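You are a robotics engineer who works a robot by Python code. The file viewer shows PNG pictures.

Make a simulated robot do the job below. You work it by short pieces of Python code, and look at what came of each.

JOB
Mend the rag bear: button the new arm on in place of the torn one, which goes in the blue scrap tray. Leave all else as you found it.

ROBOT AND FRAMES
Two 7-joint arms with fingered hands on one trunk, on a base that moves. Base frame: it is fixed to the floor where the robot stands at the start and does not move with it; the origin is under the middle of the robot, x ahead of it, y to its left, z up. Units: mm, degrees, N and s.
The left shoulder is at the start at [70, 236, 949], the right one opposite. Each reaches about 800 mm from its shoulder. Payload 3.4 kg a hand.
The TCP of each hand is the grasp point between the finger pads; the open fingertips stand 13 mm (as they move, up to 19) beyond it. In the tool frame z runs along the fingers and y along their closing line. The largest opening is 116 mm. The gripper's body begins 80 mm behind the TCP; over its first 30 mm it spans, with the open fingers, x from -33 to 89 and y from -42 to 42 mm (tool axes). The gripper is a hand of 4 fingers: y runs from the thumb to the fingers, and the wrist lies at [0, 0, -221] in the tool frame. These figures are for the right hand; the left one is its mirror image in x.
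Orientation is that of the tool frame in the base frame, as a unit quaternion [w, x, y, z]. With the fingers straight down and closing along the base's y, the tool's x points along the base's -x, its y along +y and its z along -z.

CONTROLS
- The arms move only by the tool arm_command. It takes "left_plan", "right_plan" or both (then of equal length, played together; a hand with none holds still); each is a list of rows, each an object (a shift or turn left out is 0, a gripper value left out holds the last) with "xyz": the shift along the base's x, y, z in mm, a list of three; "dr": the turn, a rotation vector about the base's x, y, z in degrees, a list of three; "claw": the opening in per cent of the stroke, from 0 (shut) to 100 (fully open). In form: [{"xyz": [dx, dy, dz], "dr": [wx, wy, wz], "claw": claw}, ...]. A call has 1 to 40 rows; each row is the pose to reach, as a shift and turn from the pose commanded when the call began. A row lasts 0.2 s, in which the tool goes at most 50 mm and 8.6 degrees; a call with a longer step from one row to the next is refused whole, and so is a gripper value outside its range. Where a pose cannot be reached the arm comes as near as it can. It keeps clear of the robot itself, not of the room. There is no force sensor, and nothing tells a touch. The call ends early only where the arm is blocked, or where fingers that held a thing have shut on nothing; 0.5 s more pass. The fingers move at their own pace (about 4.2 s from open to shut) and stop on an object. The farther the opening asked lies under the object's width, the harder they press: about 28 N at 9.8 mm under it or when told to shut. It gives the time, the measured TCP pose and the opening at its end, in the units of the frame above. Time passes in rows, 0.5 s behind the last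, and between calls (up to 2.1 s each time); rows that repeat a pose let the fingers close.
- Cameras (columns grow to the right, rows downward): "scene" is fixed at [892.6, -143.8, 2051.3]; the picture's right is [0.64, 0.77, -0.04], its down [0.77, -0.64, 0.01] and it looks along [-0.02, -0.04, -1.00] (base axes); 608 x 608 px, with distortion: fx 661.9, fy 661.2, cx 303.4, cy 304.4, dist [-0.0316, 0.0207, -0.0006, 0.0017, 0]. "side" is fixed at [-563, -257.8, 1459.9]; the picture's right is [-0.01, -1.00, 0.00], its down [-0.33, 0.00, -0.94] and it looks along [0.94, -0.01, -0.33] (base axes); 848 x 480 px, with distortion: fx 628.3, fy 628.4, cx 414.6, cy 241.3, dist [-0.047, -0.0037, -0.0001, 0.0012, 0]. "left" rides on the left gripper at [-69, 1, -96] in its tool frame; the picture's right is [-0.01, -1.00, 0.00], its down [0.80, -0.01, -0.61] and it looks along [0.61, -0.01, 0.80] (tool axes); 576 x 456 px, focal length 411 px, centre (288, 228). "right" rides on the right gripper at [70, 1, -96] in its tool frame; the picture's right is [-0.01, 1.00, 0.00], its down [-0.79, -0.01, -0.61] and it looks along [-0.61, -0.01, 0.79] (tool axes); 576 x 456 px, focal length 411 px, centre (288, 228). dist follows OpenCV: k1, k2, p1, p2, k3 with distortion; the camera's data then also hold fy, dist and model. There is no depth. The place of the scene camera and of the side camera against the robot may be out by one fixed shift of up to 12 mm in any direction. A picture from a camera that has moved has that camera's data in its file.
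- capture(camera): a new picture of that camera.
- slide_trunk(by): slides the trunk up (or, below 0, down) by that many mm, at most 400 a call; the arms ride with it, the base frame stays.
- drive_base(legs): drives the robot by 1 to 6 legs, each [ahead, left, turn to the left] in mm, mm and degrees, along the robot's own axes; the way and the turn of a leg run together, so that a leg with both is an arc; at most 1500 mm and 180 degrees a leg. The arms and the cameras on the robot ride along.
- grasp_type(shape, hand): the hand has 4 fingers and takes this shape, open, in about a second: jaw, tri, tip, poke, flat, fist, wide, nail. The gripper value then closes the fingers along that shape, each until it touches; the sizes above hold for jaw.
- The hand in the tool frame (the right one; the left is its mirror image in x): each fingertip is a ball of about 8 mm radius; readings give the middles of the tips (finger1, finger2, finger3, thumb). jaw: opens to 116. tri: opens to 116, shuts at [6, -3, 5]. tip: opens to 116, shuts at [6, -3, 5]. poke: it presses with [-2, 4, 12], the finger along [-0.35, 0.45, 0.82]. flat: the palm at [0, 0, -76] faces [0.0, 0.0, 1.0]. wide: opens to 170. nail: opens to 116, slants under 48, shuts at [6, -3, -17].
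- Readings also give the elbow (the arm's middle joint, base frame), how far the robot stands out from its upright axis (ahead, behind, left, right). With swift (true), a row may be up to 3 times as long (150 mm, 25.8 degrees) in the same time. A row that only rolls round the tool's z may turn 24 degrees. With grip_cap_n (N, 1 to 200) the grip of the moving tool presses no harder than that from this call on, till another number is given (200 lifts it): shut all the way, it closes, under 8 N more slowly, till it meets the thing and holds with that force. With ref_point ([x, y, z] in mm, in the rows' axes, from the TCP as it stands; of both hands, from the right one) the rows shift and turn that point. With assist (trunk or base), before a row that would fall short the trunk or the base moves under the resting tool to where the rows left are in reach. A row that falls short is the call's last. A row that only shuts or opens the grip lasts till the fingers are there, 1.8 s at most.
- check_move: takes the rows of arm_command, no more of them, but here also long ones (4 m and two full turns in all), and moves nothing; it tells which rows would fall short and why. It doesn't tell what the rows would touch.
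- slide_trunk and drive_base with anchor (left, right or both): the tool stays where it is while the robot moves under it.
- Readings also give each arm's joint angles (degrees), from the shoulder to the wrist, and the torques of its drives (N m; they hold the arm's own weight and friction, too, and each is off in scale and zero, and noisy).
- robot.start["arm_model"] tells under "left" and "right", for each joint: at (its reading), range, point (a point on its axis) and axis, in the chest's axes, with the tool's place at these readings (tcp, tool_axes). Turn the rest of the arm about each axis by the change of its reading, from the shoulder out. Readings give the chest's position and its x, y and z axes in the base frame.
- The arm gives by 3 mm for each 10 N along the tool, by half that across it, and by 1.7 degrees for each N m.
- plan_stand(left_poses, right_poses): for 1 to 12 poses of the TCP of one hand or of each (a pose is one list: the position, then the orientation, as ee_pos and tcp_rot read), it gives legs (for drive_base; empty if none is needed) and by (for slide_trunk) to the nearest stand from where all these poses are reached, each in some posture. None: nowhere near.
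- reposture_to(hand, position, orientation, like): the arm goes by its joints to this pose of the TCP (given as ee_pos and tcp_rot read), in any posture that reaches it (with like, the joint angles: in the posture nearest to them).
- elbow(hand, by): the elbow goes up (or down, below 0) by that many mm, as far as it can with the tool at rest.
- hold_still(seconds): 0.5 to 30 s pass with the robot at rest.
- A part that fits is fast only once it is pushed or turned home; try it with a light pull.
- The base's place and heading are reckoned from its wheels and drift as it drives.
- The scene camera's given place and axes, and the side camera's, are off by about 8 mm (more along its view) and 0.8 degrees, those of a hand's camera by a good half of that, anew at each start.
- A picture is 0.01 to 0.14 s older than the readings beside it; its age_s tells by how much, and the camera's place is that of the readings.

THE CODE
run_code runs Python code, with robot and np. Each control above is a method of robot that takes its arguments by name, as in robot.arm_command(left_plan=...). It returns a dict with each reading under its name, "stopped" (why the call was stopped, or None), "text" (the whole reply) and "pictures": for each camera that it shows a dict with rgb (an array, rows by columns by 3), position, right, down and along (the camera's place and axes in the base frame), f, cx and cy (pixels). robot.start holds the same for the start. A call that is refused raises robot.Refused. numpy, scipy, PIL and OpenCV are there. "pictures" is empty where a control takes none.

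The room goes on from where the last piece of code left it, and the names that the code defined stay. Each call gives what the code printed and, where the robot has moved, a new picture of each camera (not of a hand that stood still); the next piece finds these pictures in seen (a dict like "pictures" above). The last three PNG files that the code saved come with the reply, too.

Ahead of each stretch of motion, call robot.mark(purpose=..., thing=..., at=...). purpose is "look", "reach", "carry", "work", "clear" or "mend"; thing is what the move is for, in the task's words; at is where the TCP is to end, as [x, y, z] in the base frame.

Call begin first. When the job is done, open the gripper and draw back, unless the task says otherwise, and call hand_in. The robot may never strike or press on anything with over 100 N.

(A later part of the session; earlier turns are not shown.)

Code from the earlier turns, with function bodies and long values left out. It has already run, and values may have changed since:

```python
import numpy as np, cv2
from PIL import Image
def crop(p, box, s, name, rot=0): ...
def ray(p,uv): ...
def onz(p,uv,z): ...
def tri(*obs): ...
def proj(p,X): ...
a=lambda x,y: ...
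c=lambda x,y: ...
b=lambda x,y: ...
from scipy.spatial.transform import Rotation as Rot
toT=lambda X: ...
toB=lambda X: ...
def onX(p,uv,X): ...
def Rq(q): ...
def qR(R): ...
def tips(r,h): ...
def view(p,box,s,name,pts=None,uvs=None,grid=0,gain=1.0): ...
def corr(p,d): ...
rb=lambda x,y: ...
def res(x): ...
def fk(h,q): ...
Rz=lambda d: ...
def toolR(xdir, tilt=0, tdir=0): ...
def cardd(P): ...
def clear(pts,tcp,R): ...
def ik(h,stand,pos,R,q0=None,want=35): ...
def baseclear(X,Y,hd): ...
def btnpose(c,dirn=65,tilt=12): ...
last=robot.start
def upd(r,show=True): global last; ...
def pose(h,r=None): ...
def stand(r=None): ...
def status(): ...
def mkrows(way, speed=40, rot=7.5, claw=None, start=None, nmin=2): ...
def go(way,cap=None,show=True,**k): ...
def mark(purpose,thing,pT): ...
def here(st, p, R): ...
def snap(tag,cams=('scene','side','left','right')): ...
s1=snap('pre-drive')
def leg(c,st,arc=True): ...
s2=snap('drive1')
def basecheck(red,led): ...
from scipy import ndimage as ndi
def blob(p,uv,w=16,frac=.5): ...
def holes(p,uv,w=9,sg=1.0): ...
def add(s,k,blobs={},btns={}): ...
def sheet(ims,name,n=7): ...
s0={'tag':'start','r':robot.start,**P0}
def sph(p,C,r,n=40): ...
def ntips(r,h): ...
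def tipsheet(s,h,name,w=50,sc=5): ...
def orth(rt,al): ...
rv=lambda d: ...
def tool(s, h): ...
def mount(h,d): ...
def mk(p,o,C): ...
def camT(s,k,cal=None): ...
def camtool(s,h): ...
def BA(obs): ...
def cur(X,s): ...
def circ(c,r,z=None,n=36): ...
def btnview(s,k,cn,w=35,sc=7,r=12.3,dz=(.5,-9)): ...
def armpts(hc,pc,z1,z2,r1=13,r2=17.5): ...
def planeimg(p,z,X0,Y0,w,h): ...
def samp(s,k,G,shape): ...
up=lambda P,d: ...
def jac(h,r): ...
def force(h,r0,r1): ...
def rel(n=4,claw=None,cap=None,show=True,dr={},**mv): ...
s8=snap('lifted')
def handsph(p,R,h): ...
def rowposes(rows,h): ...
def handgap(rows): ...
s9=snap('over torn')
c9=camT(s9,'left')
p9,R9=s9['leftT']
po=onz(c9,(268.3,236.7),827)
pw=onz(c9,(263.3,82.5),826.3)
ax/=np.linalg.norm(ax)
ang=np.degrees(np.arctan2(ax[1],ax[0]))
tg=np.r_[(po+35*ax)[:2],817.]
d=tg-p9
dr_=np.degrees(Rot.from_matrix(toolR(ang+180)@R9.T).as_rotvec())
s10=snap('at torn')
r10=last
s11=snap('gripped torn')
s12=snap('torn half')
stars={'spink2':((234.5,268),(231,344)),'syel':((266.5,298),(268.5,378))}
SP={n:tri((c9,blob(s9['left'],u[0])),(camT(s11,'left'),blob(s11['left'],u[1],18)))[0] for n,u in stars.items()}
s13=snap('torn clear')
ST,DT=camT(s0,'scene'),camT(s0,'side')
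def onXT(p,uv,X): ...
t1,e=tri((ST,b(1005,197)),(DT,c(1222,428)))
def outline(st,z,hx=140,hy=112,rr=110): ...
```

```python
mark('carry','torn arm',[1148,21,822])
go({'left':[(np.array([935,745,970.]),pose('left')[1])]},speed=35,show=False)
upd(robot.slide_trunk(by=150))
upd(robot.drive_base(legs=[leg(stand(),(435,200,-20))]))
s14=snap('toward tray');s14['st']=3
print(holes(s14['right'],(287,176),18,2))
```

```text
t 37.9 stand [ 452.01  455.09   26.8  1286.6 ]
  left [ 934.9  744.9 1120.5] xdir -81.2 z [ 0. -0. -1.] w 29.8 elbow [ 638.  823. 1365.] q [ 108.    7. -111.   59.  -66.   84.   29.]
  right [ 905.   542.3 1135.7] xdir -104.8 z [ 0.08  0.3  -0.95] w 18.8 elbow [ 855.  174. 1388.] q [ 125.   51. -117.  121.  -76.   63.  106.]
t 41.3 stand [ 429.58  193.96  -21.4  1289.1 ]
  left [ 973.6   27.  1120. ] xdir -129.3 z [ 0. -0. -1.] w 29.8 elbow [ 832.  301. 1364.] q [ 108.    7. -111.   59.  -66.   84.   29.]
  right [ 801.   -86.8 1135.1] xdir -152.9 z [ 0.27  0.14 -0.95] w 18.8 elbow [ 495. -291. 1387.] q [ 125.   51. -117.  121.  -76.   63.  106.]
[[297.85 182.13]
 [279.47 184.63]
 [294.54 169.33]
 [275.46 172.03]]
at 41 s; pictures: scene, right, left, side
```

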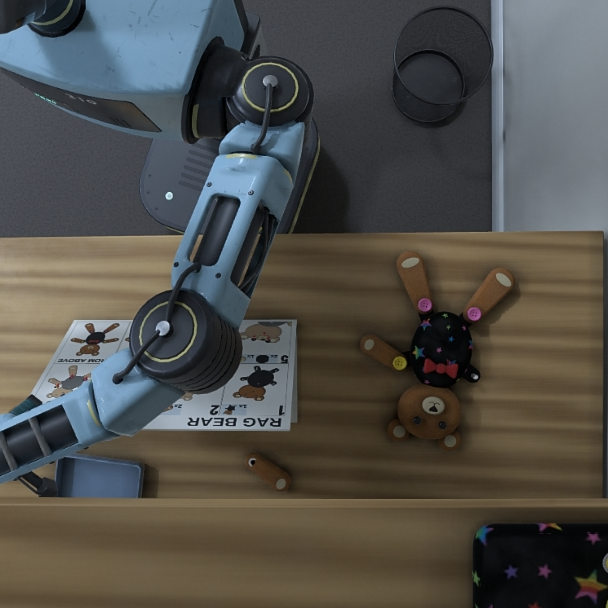

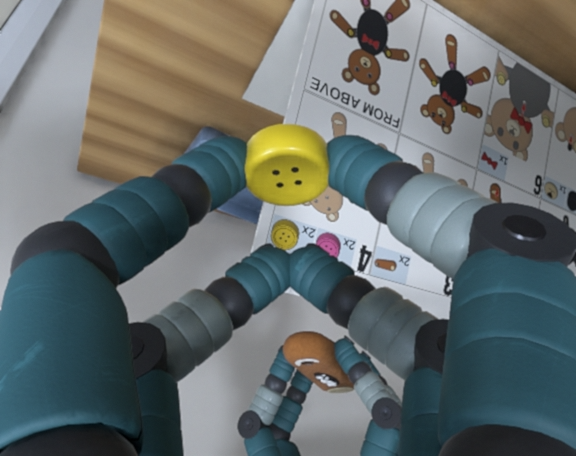

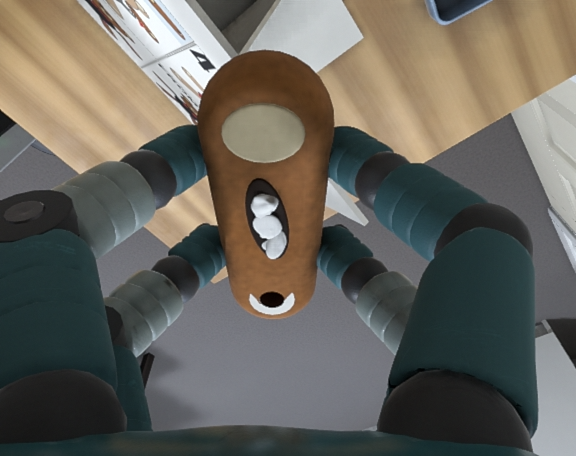

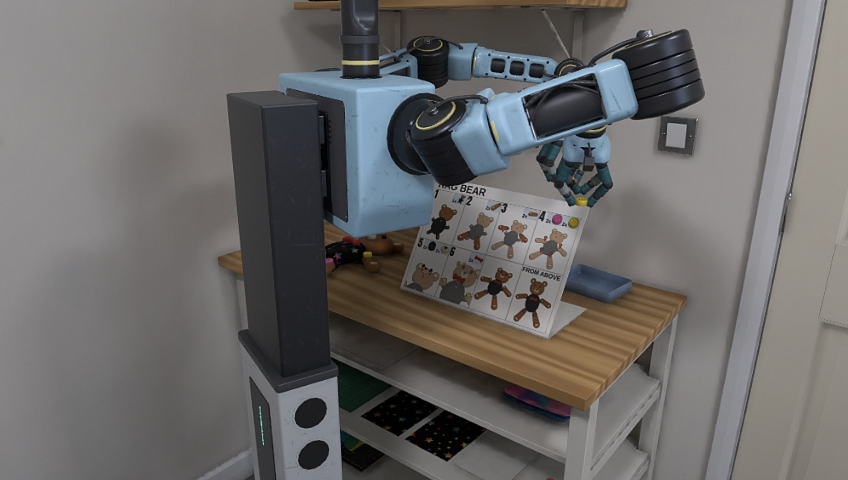

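```python
print(basecheck(None,(168.8,195.5)))
stT=(460,15,-45,1289);c0=stand();q=last['left_joint angles'];PL=pose('left')
for f in (.25,.5,.75,1):
    st=c0+(np.array(stT)-c0)*f;o=ik('left',st,*PL,q,want=-100);q=o['q'];print(f,o)
qa=q
for tilt in (0,-8):
    q=qa
    for p,xd in [((1050,25,1115),242),((1110,22,1080),255),((1140,21,1000),263),((1146,21,920),263),((1146,21,860),263),((1146,21,821),263)]:
        o=ik('left',stT,np.array(p,float),toolR(xd,tilt,0),q,want=-100);q=o['q'];print(p,o)
    print(ik('left',stT,np.array(p,float),toolR(xd,tilt,0),q,want=55))
```

```text
[array([2.62, 1.57, 0.02])]
0.25 {'err': 0.0, 'q': array([ 113.,   28., -114.,   80.,  -68.,   81.,   35.]), 'elbow': array([ 865.,  310., 1377.]), 'sh': array([ 605.,  328., 1289.]), 'cl': array([115., 586.,  62.])}
0.5 {'err': 0.0, 'q': array([ 119.,   47., -118.,   99.,  -72.,   82.,   39.]), 'elbow': array([ 886.,  317., 1376.]), 'sh': array([ 630.,  265., 1289.]), 'cl': array([115., 597.,  57.])}
0.75 {'err': 0.0, 'q': array([ 125.,   68., -120.,  113.,  -78.,   87.,   41.]), 'elbow': array([ 893.,  321., 1348.]), 'sh': array([ 653.,  200., 1289.]), 'cl': array([115., 593.,  69.])}
1 {'err': 0.0, 'q': array([ 127.,   92., -117.,  124.,  -85.,   99.,   39.]), 'elbow': array([ 883.,  314., 1289.]), 'sh': array([ 674.,  134., 1289.]), 'cl': array([115., 600.,  70.])}
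(1050, 25, 1115) {'err': 0.0, 'q': array([ 125.,   84., -119.,  106.,  -85.,   95.,   38.]), 'elbow': array([ 901.,  289., 1308.]), 'sh': array([ 674.,  134., 1289.]), 'cl': array([122., 625.,  75.])}
(1110, 22, 1080) {'err': 0.0, 'q': array([ 118.,   76., -122.,   90.,  -84.,   86.,   41.]), 'elbow': array([ 918.,  258., 1318.]), 'sh': array([ 674.,  134., 1289.]), 'cl': array([127., 656.,  91.])}
(1140, 21, 1000) {'err': 0.0, 'q': array([ 106.,   70., -124.,   78.,  -80.,   73.,   43.]), 'elbow': array([ 933.,  227., 1307.]), 'sh': array([ 674.,  134., 1289.]), 'cl': array([112., 687.,  99.])}
(1146, 21, 920) {'err': 0.0, 'q': array([  93.,   64., -125.,   69.,  -76.,   61.,   40.]), 'elbow': array([ 942.,  198., 1282.]), 'sh': array([ 674.,  134., 1289.]), 'cl': array([112., 716., 122.])}
(1146, 21, 860) {'err': 0.0, 'q': array([  83.,   57., -124.,   60.,  -71.,   54.,   36.]), 'elbow': array([ 944.,  172., 1253.]), 'sh': array([ 674.,  134., 1289.]), 'cl': array([ 75., 742., 150.])}
(1146, 21, 821) {'err': 0.0, 'q': array([  75.,   52., -122.,   52.,  -67.,   51.,   32.]), 'elbow': array([ 942.,  152., 1227.]), 'sh': array([ 674.,  134., 1289.]), 'cl': array([ 48., 762., 175.])}
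{'err': 0.0, 'q': array([  82.,   49., -138.,   52.,  -54.,   46.,   29.]), 'elbow': array([ 945.,  137., 1240.]), 'sh': array([ 674.,  134., 1289.]), 'cl': array([ 54., 777., 163.])}
(1050, 25, 1115) {'err': 0.0, 'q': array([ 123.,   81., -119.,   98.,  -77.,   97.,   34.]), 'elbow': array([ 909.,  276., 1315.]), 'sh': array([ 674.,  134., 1289.]), 'cl': array([127., 638.,  78.])}
(1110, 22, 1080) {'err': 0.0, 'q': array([ 115.,   72., -121.,   80.,  -75.,   90.,   35.]), 'elbow': array([ 927.,  238., 1323.]), 'sh': array([ 674.,  134., 1289.]), 'cl': array([136., 676.,  84.])}
(1140, 21, 1000) {'err': 0.0, 'q': array([ 102.,   64., -122.,   67.,  -71.,   78.,   35.]), 'elbow': array([ 940.,  202., 1304.]), 'sh': array([ 674.,  134., 1289.]), 'cl': array([125., 712., 100.])}
(1146, 21, 920) {'err': 0.0, 'q': array([  88.,   58., -122.,   56.,  -66.,   69.,   30.]), 'elbow': array([ 946.,  171., 1270.]), 'sh': array([ 674.,  134., 1289.]), 'cl': array([118., 743., 133.])}
(1146, 21, 860) {'err': 0.0, 'q': array([  77.,   51., -119.,   44.,  -60.,   64.,   24.]), 'elbow': array([ 943.,  143., 1233.]), 'sh': array([ 674.,  134., 1289.]), 'cl': array([ 76., 771., 169.])}
(1146, 21, 821) {'err': 0.0, 'q': array([  68.,   43., -116.,   30.,  -56.,   64.,   17.]), 'elbow': array([ 933.,  115., 1197.]), 'sh': array([ 674.,  134., 1289.]), 'cl': array([ 42., 780., 201.])}
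{'err': 0.1, 'q': array([  75.,   39., -145.,   30.,  -29.,   59.,   12.]), 'elbow': array([ 935.,   98., 1209.]), 'sh': array([ 674.,  134., 1289.]), 'cl': array([ 48., 780., 191.])}
at 41 s; pictures: none, as the robot has not moved
```

```python
upd(robot.drive_base(legs=[leg(stand(),(460,15,-44))],anchor='left'))
assert not last['stopped']
W=[(np.array(p,float),toolR(xd)) for p,xd in [((1060,25,1115),243),((1120,22,1070),256),((1143,21,990),263),((1145,21,900),263)]]
go({'left':W},speed=32)
s15=snap('over tray');s15['st']=4
TR=np.array([[1082,-49,830],[1101,104,830],[1215,90,830],[1196,-62,830.]])
view(camT(s15,'left'),(0,0,576,456),2,'a.png',pts=np.vstack([TR[i]+np.linspace(0,1,12)[:,None]*(TR[(i+1)%4]-TR[i]) for i in range(4)]),gain=1.3)
```

```text
t 46.4 stand [ 464.76   10.97  -44.   1287.  ]
  left [ 974.    24.3 1120.8] xdir -129.5 z [ 0. -0. -1.] w 29.8 elbow [ 885.  315. 1293.] q [ 131.   91. -120.  126.  -84.   99.   40.]
  right [ 697.  -387.8 1136.2] xdir -175.5 z [ 0.31  0.02 -0.95] w 18.8 elbow [ 333. -460. 1389.] q [ 125.   51. -117.  120.  -76.   63.  106.]
t 49.4 stand [ 464.76   10.97  -44.   1286.7 ]
  left [1145.2   20.3  899.8] xdir -97.0 z [-0.  0. -1.] w 29.8 elbow [ 950.  199. 1277.] q [  91.   62. -124.   70.  -77.   59.   41.]
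  right [ 697.  -387.7 1136.3] xdir -175.5 z [ 0.31  0.02 -0.95] w 18.3 elbow [ 333. -460. 1389.] q [ 125.   51. -117.  121.  -76.   63.  106.]
at 49 s; pictures: scene, right, left, side, a.png
```

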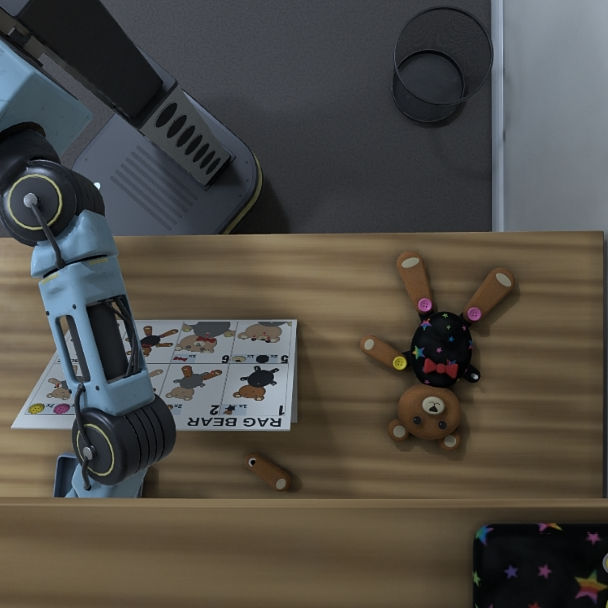

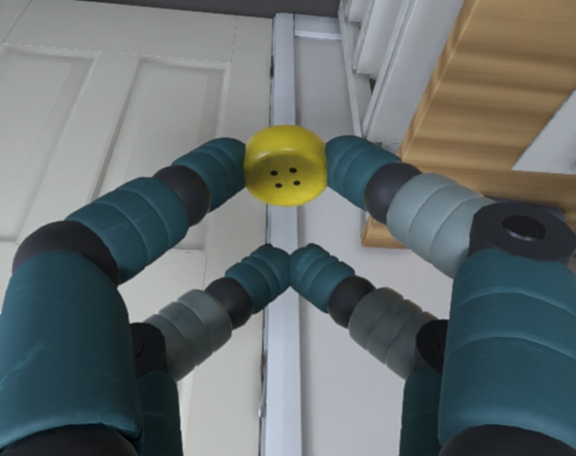

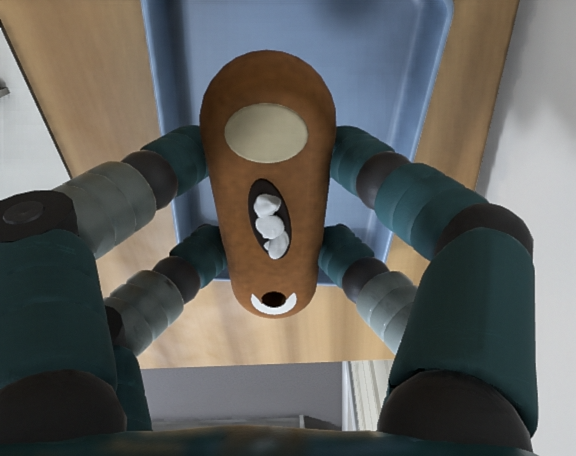

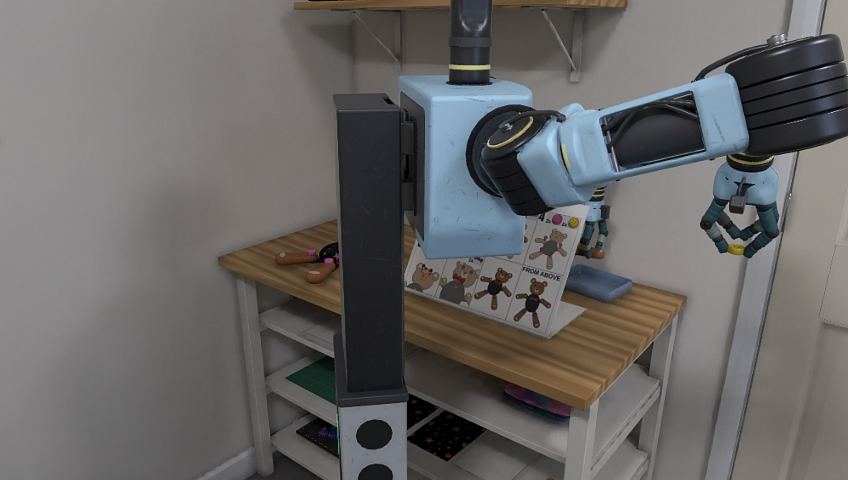

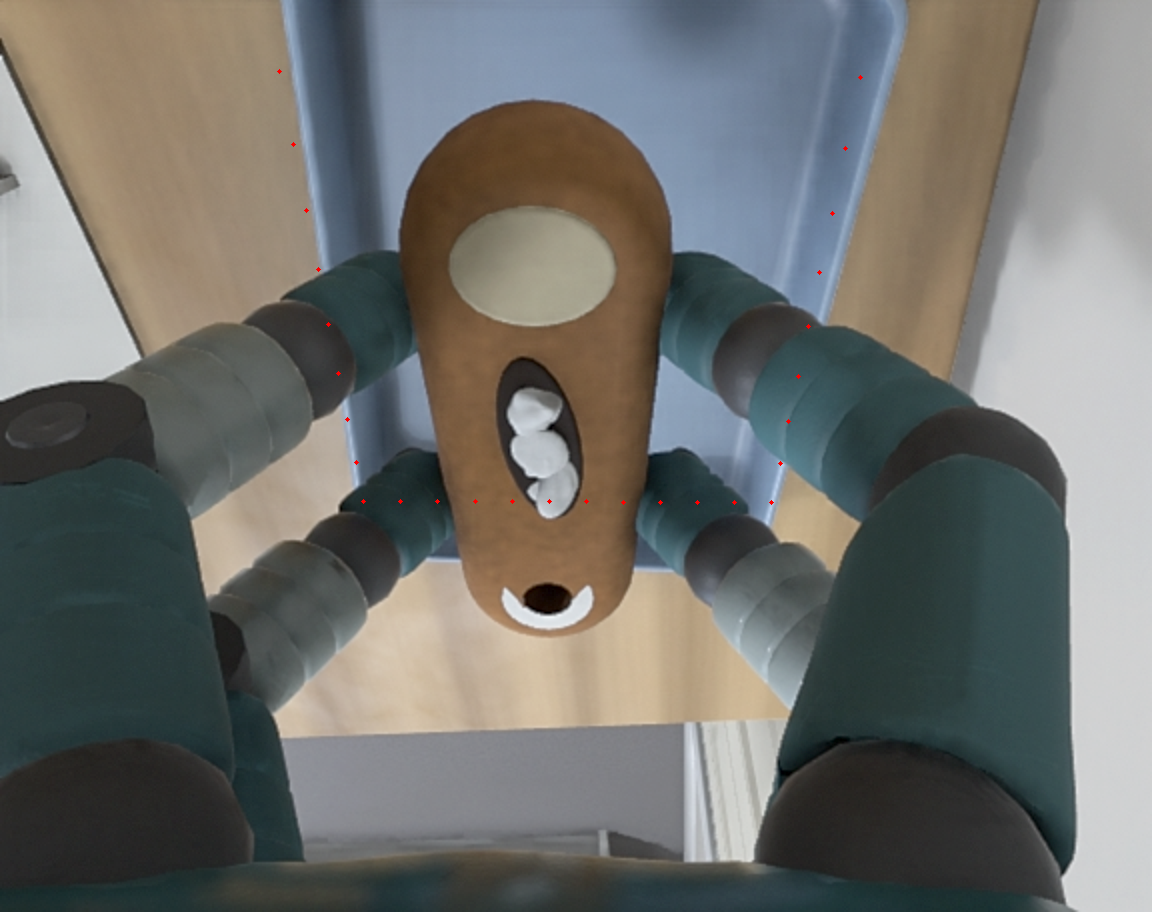

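```python
c15=camT(s15,'left')
for uv in [(141,2),(158,122),(178,222),(453,8),(414,160),(388,262),(225,280),(330,285)]:print(uv,onz(c15,uv,830))
for uv in [(140,369),(390,360),(519,2),(476,185)]:print('table',uv,onz(c15,uv,799.5))
print(holes(s15['right'],(287,176),18,2),last['right_fingertips'])
sheet([view(s['right'],(220,110,350,220),4,None,gain=1.2) for s in(s8,s14,s15)],'a.png',3)
print(ik('left',stand(),np.array([1148,-2,821.]),toolR(263),last['left_joint angles'],want=-100))
```

```text
(141, 2) [1100.5    73.46  830.  ]
(158, 122) [1092.26   26.27  830.  ]
(178, 222) [1085.65  -29.64  830.  ]
(453, 8) [1217.64   58.26  830.  ]
(414, 160) [1207.79   -5.83  830.  ]
(388, 262) [1197.87  -71.01  830.  ]
(225, 280) [1101.62  -75.15  830.  ]
(330, 285) [1163.79  -86.21  830.  ]
table (140, 369) [ 995.94 -203.51  799.5 ]
table (390, 360) [1210.3  -213.27  799.5 ]
table (519, 2) [1256.43   50.99  799.5 ]
table (476, 185) [1253.38  -44.08  799.5 ]
[[296.44 182.64]
 [278.18 185.12]
 [292.6  169.93]
 [273.65 172.62]] [[19.9, 16.3, 4.6], [-19.2, 6.2, -0.2], [-18.5, -5.7, 0.0], [18.3, -17.4, 3.4]]
{'err': 0.0, 'q': array([  74.,   49., -120.,   50.,  -69.,   52.,   34.]), 'elbow': array([ 944.,  138., 1220.]), 'sh': array([ 677.,  134., 1287.]), 'cl': array([ 48., 776., 180.])}
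at 49 s; pictures: a.png
```

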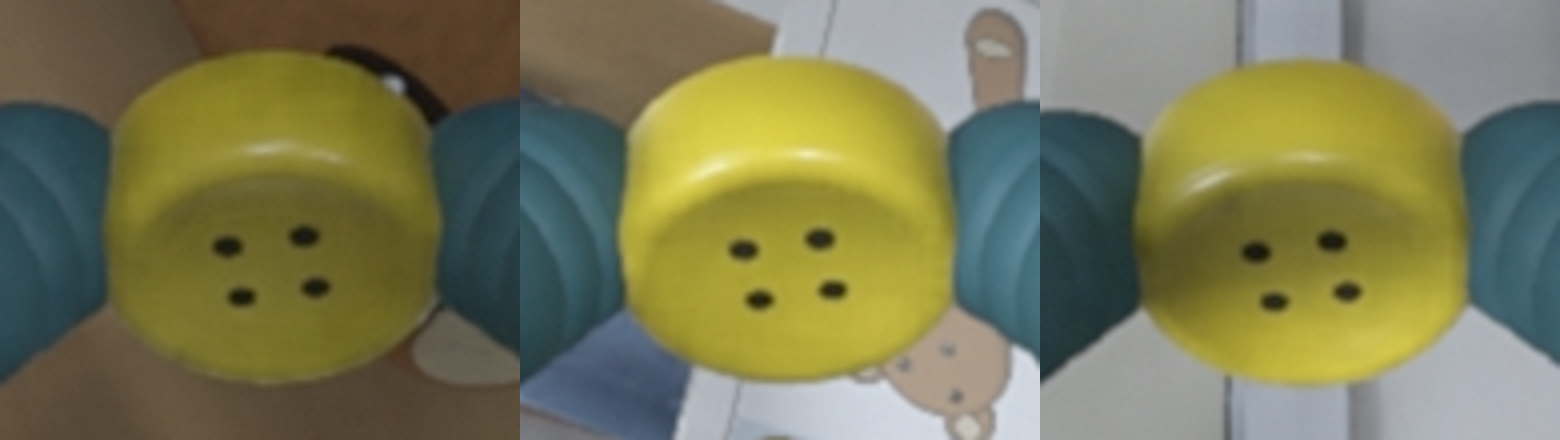

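```python
r15=last
mark('carry','torn arm',[1148,-2,820.5])
go({'left':[(np.array([1148,2,860.]),toolR(262)),(np.array([1148,-2,820.5]),toolR(262))]},speed=18)
print(force('left',r15,last))
assert not last['stopped']
mark('clear','torn arm',[1120,0,915])
upd(robot.arm_command(left_plan=[{'claw':46}]))
s16=snap('released');s16['st']=4
assert last['left_grip_width']>45
go({'left':[(np.array([1148,-2,862.]),toolR(261)),(np.array([1120,5,915]),toolR(234))]},speed=25)
s17=snap('left tray');s17['st']=4
NH=onz(ST,b(229,171),819);NP=onz(ST,b(116,84),826);print(NH,NP,np.degrees(np.arctan2(*(NP-NH)[[1,0]])))
Image.fromarray(s16['left']['rgb']).save('a.png')
print(holes(s17['right'],(287,176),18,2))
```

```text
t 51.0 stand [ 464.76   10.97  -44.   1286.7 ]
  left [1147.1   -1.   819.8] xdir -97.9 z [ 0.  0. -1.] w 29.8 elbow [ 948.  145. 1225.] q [  75.   50. -120.   53.  -70.   51.   35.]
  right [ 696.6 -387.8 1136.3] xdir -175.7 z [ 0.31  0.02 -0.95] w 18.4 elbow [ 330. -462. 1386.] q [ 125.   51. -117.  121.  -76.   63.  106.]
[0.41 2.68 0.78]
t 52.9 stand [ 464.76   10.97  -44.   1286.7 ]
  left [1147.8   -2.7  820.7] xdir -97.9 z [ 0.  0. -1.] w 53.2 elbow [ 948.  146. 1223.] q [  75.   49. -120.   52.  -70.   52.   35.]
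  right [ 697.  -387.9 1136.2] xdir -175.7 z [ 0.31  0.02 -0.95] w 18.4 elbow [ 333. -460. 1388.] q [ 125.   51. -117.  121.  -76.   63.  106.]
t 54.7 stand [ 464.76   10.97  -44.   1286.7 ]
  left [1119.1    4.2  915.2] xdir -126.2 z [-0.   -0.01 -1.  ] w 53.6 elbow [ 943.  215. 1277.] q [  92.   66. -121.   80.  -83.   62.   20.]
  right [ 697.  -387.7 1136.2] xdir -175.7 z [ 0.31  0.02 -0.95] w 18.4 elbow [ 333. -460. 1388.] q [ 125.   51. -117.  121.  -76.   63.  106.]
[1097.31  313.78  819.  ] [1136.25  366.    826.  ] 53.287307649830964
[[296.86 182.63]
 [278.63 185.14]
 [293.05 169.88]
 [274.06 172.58]]
at 55 s; pictures: scene, left, side, a.png
```

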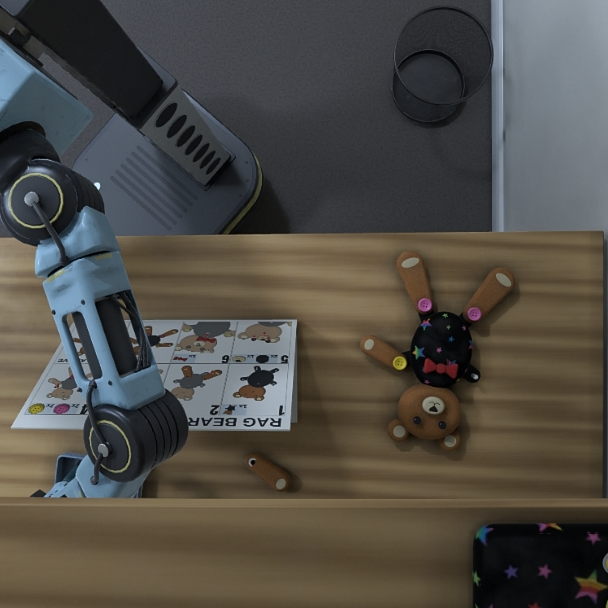

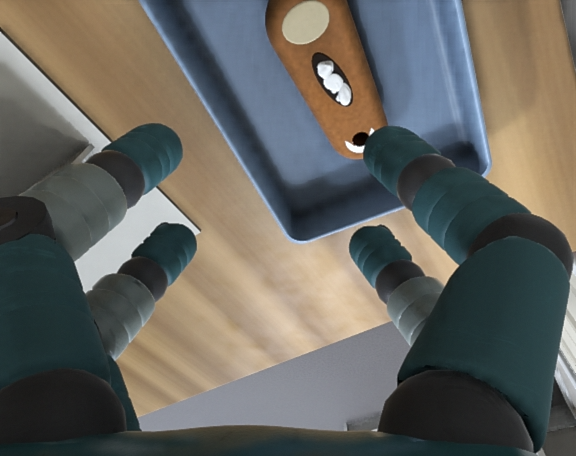

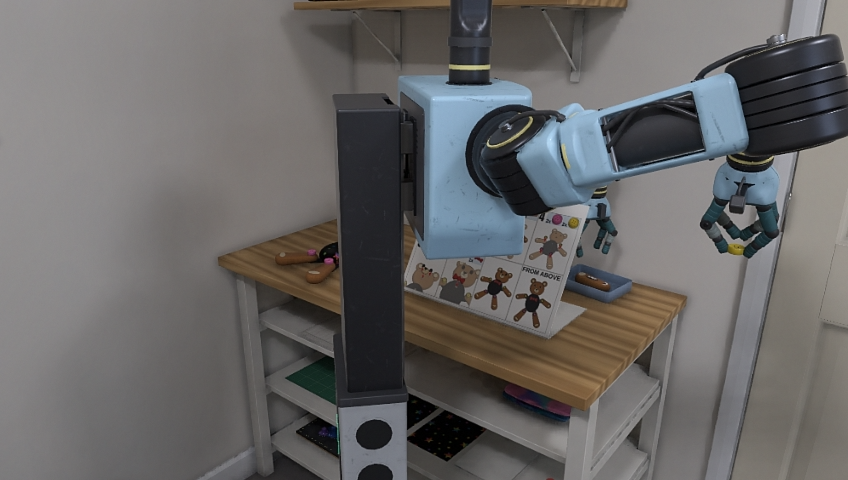

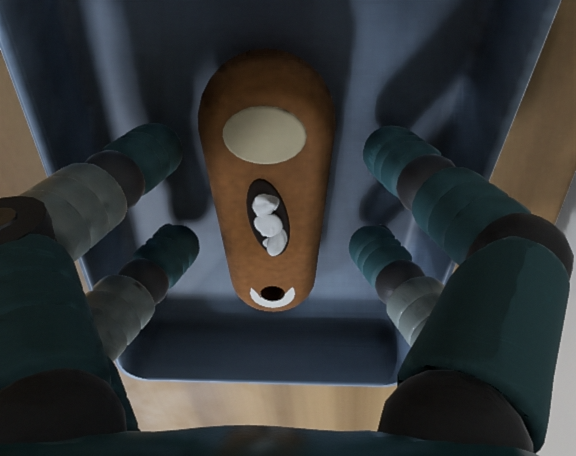

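```python
mark('reach','new arm',[1130,318,817])
c0=stand()
upd(robot.drive_base(legs=[leg(c0,(c0[0]+9,c0[1]+320,c0[2]))]))
s18=snap('over new');s18['st']=5
def edgefit(p,uv,ra,rb,sign,n=60,tol=.3,ch=2,angs=None):
    im=ndi.gaussian_filter(p['rgb'].astype(float)[...,ch] if ch is not None else p['rgb'].astype(float).sum(2),.6);P=[]
    for t in (np.linspace(0,2*np.pi,n,endpoint=False) if angs is None else np.radians(angs)):
        k=np.linspace(1-tol,1+tol,121);x=uv[0]+ra*k*np.cos(t);y=uv[1]+rb*k*np.sin(t)
        g=np.gradient(ndi.map_coordinates(im,[y,x],order=3))*sign;i=g.argmax();P.append([x[i],y[i]])
    P=np.array(P,np.float32);e=cv2.fitEllipse(P);return e,P
for s,u,h in[(s10,(269,131),None),(s11,(262,132),None),(s12,(262,133),(271.3,298.5)),(s13,(262,133),(271.3,298.5)),(s15,(266,133),(273.7,299)),(s16,(264.5,135),(272.5,293))]:
    print(s['tag'],np.hstack(edgefit(s['left'],u,41.5,29.5,-1)[0]),h and np.hstack(edgefit(s['left'],h,12,7.5,1,ch=0)[0]))
view(s18['left'],(160,0,390,230),4,'a.png',gain=1.3,grid=20)
```

```text
t 57.6 stand [ 470.28  338.12  -43.7  1288.  ]
  left [1130.1  328.   915.3] xdir -126.1 z [-0. -0. -1.] w 53.6 elbow [ 952.  539. 1279.] q [  92.   66. -121.   80.  -83.   62.   19.]
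  right [ 707.2  -66.  1135.1] xdir -175.5 z [ 0.31  0.02 -0.95] w 18.4 elbow [ 344. -138. 1387.] q [ 125.   51. -117.  121.  -76.   63.  106.]
at torn [268.97 131.27  59.5   83.47  92.32] None
gripped torn [261.55 132.53  59.81  84.04  92.67] None
torn half [261.51 132.72  59.68  84.12  92.73] [270.84 298.86  15.9   25.55  90.65]
torn clear [261.48 132.51  59.9   84.16  92.97] [270.72 299.    15.94  25.29  91.03]
over tray [265.46 132.85  59.85  82.73  93.35] [273.27 299.1   15.7   25.78  88.62]
released [263.67 134.86  57.77  83.14  93.45] [272.07 293.12  14.67  24.5   91.15]
at 58 s; pictures: scene, right, left, side, a.png
```

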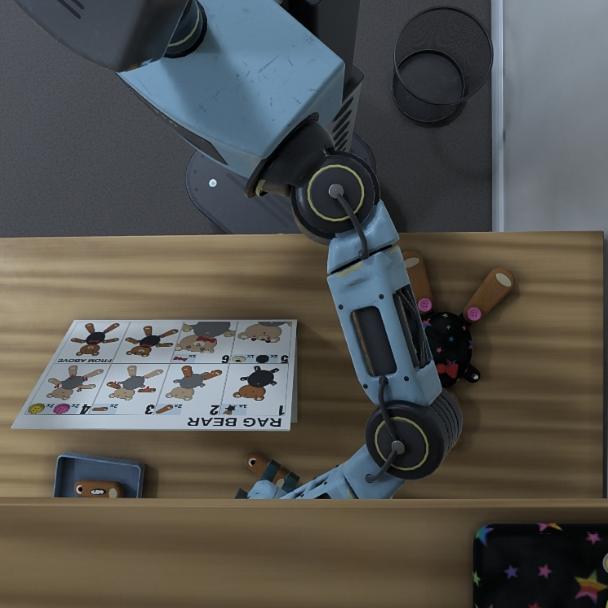

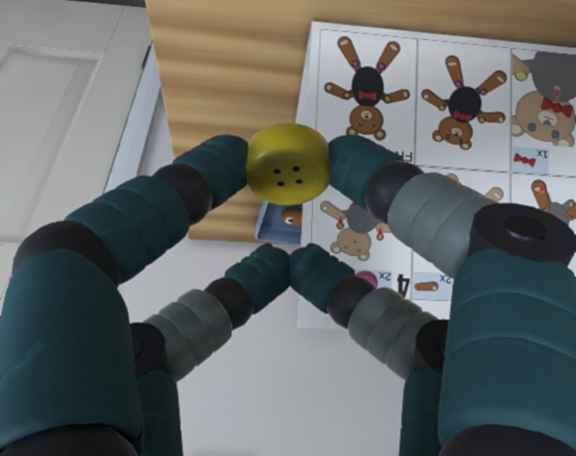

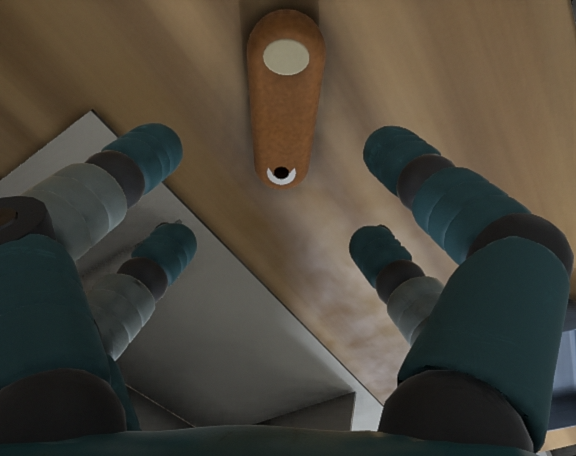

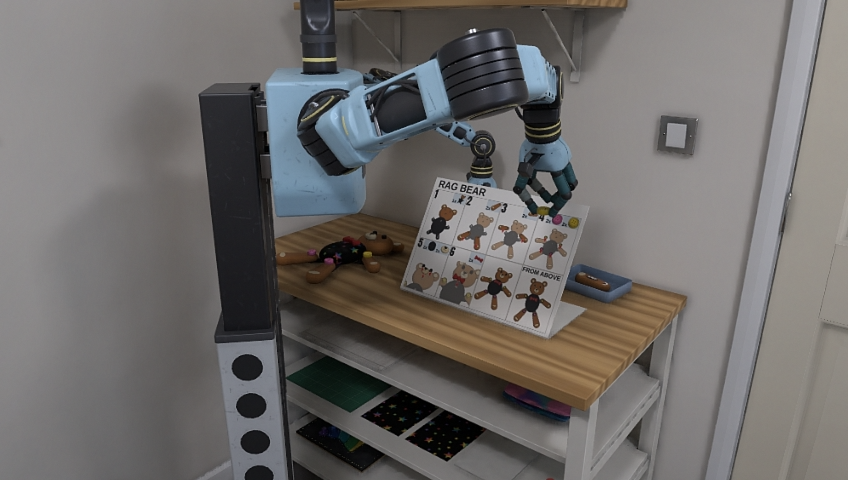

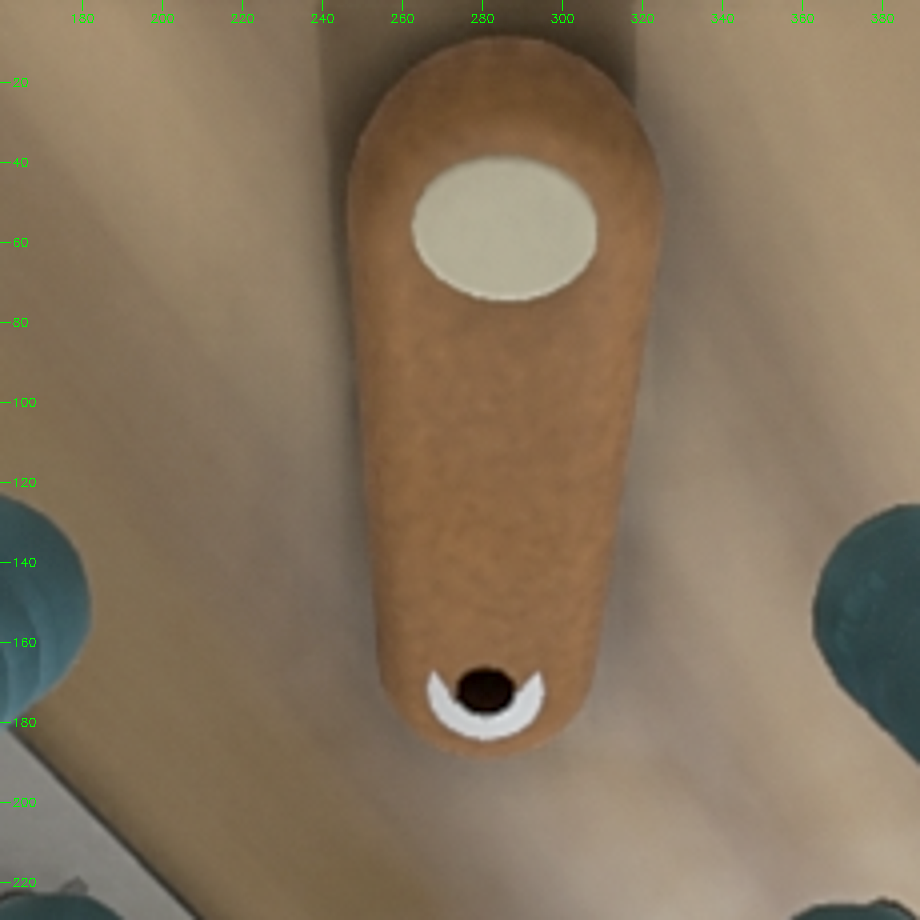

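```python
cl=camtool(s18,'left')
paw0=onz(cl,(268.97,131.27),-9.1);dep0=(paw0-cl['position'])@cl['along']
def armtool(pawuv,w,holeuv,L=None):
    o,v=ray(cl,pawuv);P=o+v*dep0*83.47/w/(v@cl['along'])
    o,v=ray(cl,holeuv)
    if L is None:return P,o+v*(-3.8-o[2])/v[2]
    t0=(P-o)@v;t=t0+np.sqrt(L*L-((P-o)@(P-o)-t0*t0));return P,o+t*v
P,Hh=armtool((261.5,132.6),84.1,(270.8,298.9));LL=np.linalg.norm(P-Hh);pit=lambda P,Hh:np.degrees(np.arctan2((Hh-P)[2],(Hh-P)[0]));print(P,Hh,LL,pit(P,Hh))
for x in [((265.46,132.85),82.73,(273.27,299.1)),((263.67,134.86),83.14,(272.07,293.12))]:
    P,Hh=armtool(*x,LL);print(P,Hh,pit(P,Hh))
e1=edgefit(s18['left'],(285.7,56.5),23,18,-1)[0];e2=edgefit(s18['left'],(280.8,172),7.3,6,1,ch=0)[0];print(e1,e2)
P,Hh=armtool(e1[0],max(e1[1]),e2[0],LL);p,R=tool(s18,'left');print(P,Hh,pit(P,Hh),p+R@P,p+R@Hh)
c18=camT(s18,'left');pwN=onz(c18,e1[0],826);hN=onz(c18,e2[0],817.5);print(pwN,hN,np.linalg.norm(pwN-hN))
# post axis in the tool frame from the seated pictures
print(tri((c9,(268.3,236.7)),(camT(s10,'left'),(272.7,310.5)),(camT(s8,'right'),(285,84.5)),(camT(s8,'left'),(404.7,62))))
```

```text
[-31.79   1.82 -10.02] [35.6   0.92 -3.8 ] 67.67828335713189 5.273396928194844
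[-31.01   0.92  -8.49] [36.45  0.06 -3.12] 4.550108679653118
[-30.83   1.34  -9.28] [36.25  0.58 -0.38] 7.551073648316698
((285.7521057128906, 56.775508880615234), (35.76215744018555, 46.30583953857422), 93.74980926513672) ((280.6575927734375, 172.46759033203125), (11.94360065460205, 15.994361877441406), 88.60468292236328)
[-22.52  -3.72  88.18] [44.1  -1.07 99.82] 9.914734329055795 [1145.95  343.21  826.26] [1104.48  290.91  815.07]
[1145.91  343.15  826.  ] [1105.36  292.06  817.5 ] 65.77434588553314
(array([950.93, 721.66, 827.04]), [0.41663611842680637, 0.7263312086523203, 0.9752491699491643, 0.7758636113152739])
at 58 s; pictures: none, as the robot has not moved
```

```python
angN=np.degrees(np.arctan2(*(pwN-hN)[[1,0]]));RN=toolR(angN+180,3.3,angN);tN=pwN-RN@[-31,0,-8.6];print(angN,tN)
print(ik('left',stand(),tN,RN,last['left_joint angles'],want=-100))
mark('reach','new arm',tN)
r18=last
go({'left':[(tN+[0,0,40],RN),(tN,RN)]},speed=18,start={'left':tool(s18,'left')})
s19=snap('at new');s19['st']=5
def armfit(s,pu=(268,131),hu=(272,298)):
    for i in range(2):
        e1=edgefit(s['left'],pu,41.5,29.5,-1)[0];e2=edgefit(s['left'],hu,12,7.5,1,ch=0,tol=.5 if i==0 else .3)[0];pu,hu=e1[0],e2[0]
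    P,Hh=armtool(e1[0],max(e1[1]),e2[0],LL);print(np.hstack(e1),np.hstack(e2),P,Hh,pit(P,Hh));return P,Hh
print(force('left',r18,last),tool(s19,'left')[0]);armfit(s19)
sheet([view(s['left'],(160,80,390,340),3,None,gain=1.4,grid=20) for s in(s10,s19)],'a.png',2)
```

```text
51.56179193496159 [1126.98  319.29  815.63]
{'err': 0.0, 'q': array([  76.,   51., -120.,   61.,  -80.,   51.,   16.]), 'elbow': array([ 950.,  477., 1227.]), 'sh': array([ 682.,  462., 1288.]), 'cl': array([ 39., 437., 172.])}
t 59.2 stand [ 470.22  338.19  -43.7  1288.  ]
  left [1123.4  318.8  815.1] xdir -128.5 z [ 0.04  0.05 -1.  ] w 53.6 elbow [ 959.  484. 1233.] q [  77.   54. -121.   66.  -83.   50.   19.]
  right [ 707.   -65.6 1135.5] xdir -175.5 z [ 0.31  0.02 -0.95] w 18.4 elbow [ 344. -138. 1387.] q [ 125.   51. -117.  121.  -76.   63.  106.]
[-0.61  3.91  3.94] [1125.35  319.02  815.82]
[273.83 127.01  65.09  82.67 101.66] [273.48 298.23  19.06  22.77 104.84] [-32.15  -1.17  -7.51] [35.41 -0.04 -3.64] 3.2764103576751644
at 59 s; pictures: scene, left, side, a.png
```

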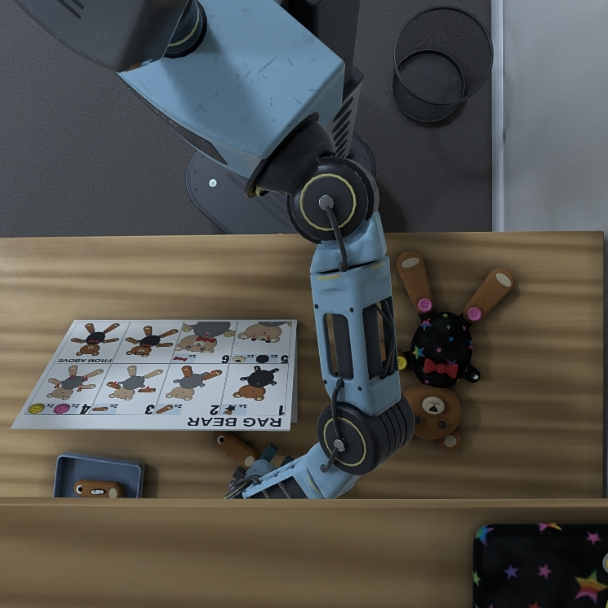

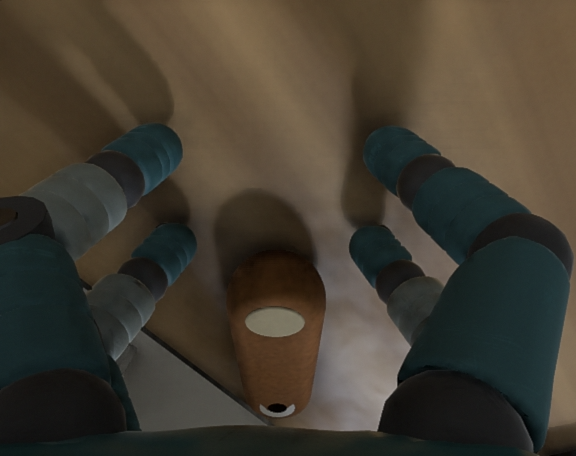

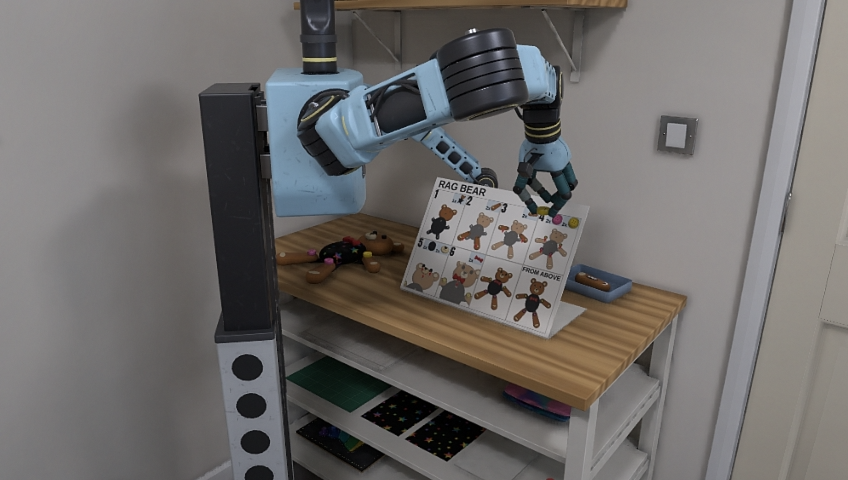

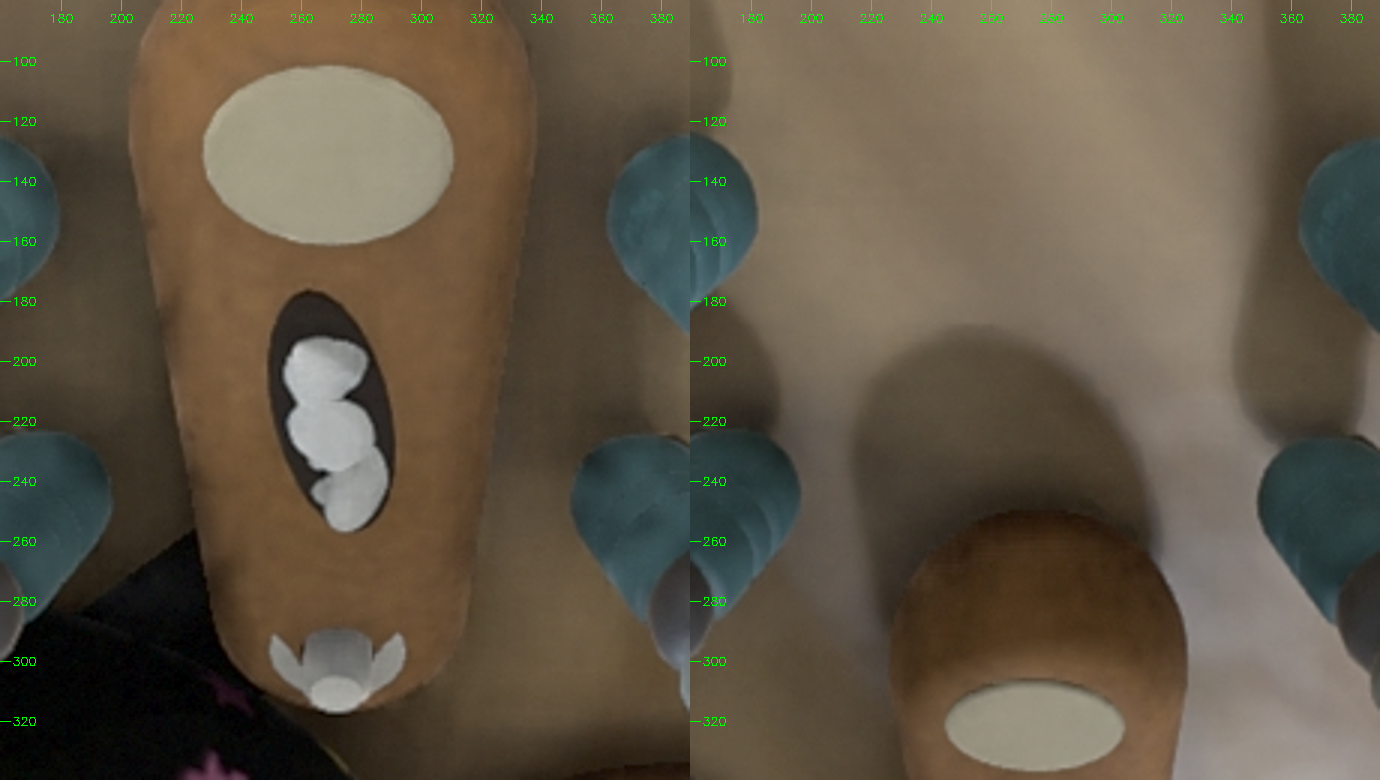

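```python
s19b=snap('new moved');s19b['st']=5
c19=camT(s19b,'left')
e1=edgefit(s19b['left'],(274.7,321.7),30,15.3,-1)[0];e2=edgefit(s19b['left'],(277,408),9.5,4,1,ch=0,tol=.5)[0];print(e1,e2,edgefit(s19['left'],(274.7,321.7),30,15.3,-1)[0])
P,Hh=armtool(e1[0],max(e1[1]),e2[0],LL);p,R=tool(s19b,'left');print(P,Hh,pit(P,Hh),p+R@P,p+R@Hh)
print(onz(c19,e1[0],826),onz(c19,e2[0],817.5))
print('scene hole',onz(ST,(221,438),817.5))
print('card foot',onz(c18,(92,111),802),onz(c18,(355,392),802),onz(c19,(143,329),802),onz(c19,(268,423),802))
print(last['text'])
sheet([view(s['scene'],(180,390,340,510),4,None,gain=1.4,grid=20) for s in(s0,s18,s19b,s19)],'a.png',2)
view(s19b['left'],(120,220,400,450),4,'b.png',gain=1.7,grid=20)
view(s19b['side'],(380,100,560,240),6,'c.png',gain=1.4,grid=20)
```

```text
((274.3885192871094, 321.9806823730469), (29.009923934936523, 59.25296401977539), 91.23748016357422) ((276.6727600097656, 407.6551513671875), (8.990832328796387, 19.402759552001953), 90.49987030029297) ((274.3783264160156, 321.9709167480469), (29.00940704345703, 59.24321365356445), 91.2900619506836)
[ 39.04  -0.53 -11.44] [106.53  -0.62  -6.47] 4.213423489801402 [1101.11  287.65  824.96] [1059.4   235.1   816.05]
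[1101.85  288.52  826.  ] [1060.91  236.91  817.5 ]
scene hole [1052.89  256.2   817.5 ]
card foot [1038.53  376.56  802.  ] [1011.18   40.35  802.  ] [1036.35  300.44  802.  ] [1031.91  209.12  802.  ]
t: 59.2
left_ee_pos: [1072.9, -461.1, 815.1]
left_tcp_rot: [0.029, -0.108, 0.994, 0.004]
left_grip_width: 53.6
left_shape: jaw
left_fingertips: [[-19.0, 34.9, 5.6], [19.4, 34.8, 4.8], [18.8, -33.4, 5.2], [-19.2, -35.1, 4.4]]
left_joint angles: [77.1, 53.6, -121.0, 66.1, -83.1, 50.2, 18.9]
left_joint torques: [9.31, 3.09, 3.09, -2.58, -0.12, 0.19, 0.07]
left_elbow: [1049.9, -229.1, 1233.0]
right_ee_pos: [507.3, -496.8, 1135.5]
right_tcp_rot: [0.15, 0.294, 0.943, -0.048]
right_grip_width: 18.4
right_shape: tip
right_fingertips: [[18.8, 17.3, 3.8], [-19.2, 6.2, -0.2], [-18.5, -5.7, 0.0], [18.7, -17.5, 4.3]]
right_joint angles: [125.2, 51.4, -117.2, 120.7, -75.9, 63.3, 105.8]
right_joint torques: [8.89, 0.21, 6.63, -2.66, -0.18, -0.32, 0.12]
right_elbow: [180.4, -323.8, 1386.7]
left joints allow a turn about the tool's z of: [190.0, -150.0]
trunk travel left (down, up): [-794.0, 146.0]
robot x, y, heading: [578.2, -34.1, -82.8]
stands out: [548.0, 263.0, 528.0, 504.0]
chest position: [582.1, -41.6, 1288.0]
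chest axes: [[0.1209, -0.9927, -0.0028], [0.9927, 0.1209, -0.0006], [0.0009, -0.0027, 1.0]]
at 59 s; pictures: a.png, b.png, c.png
```

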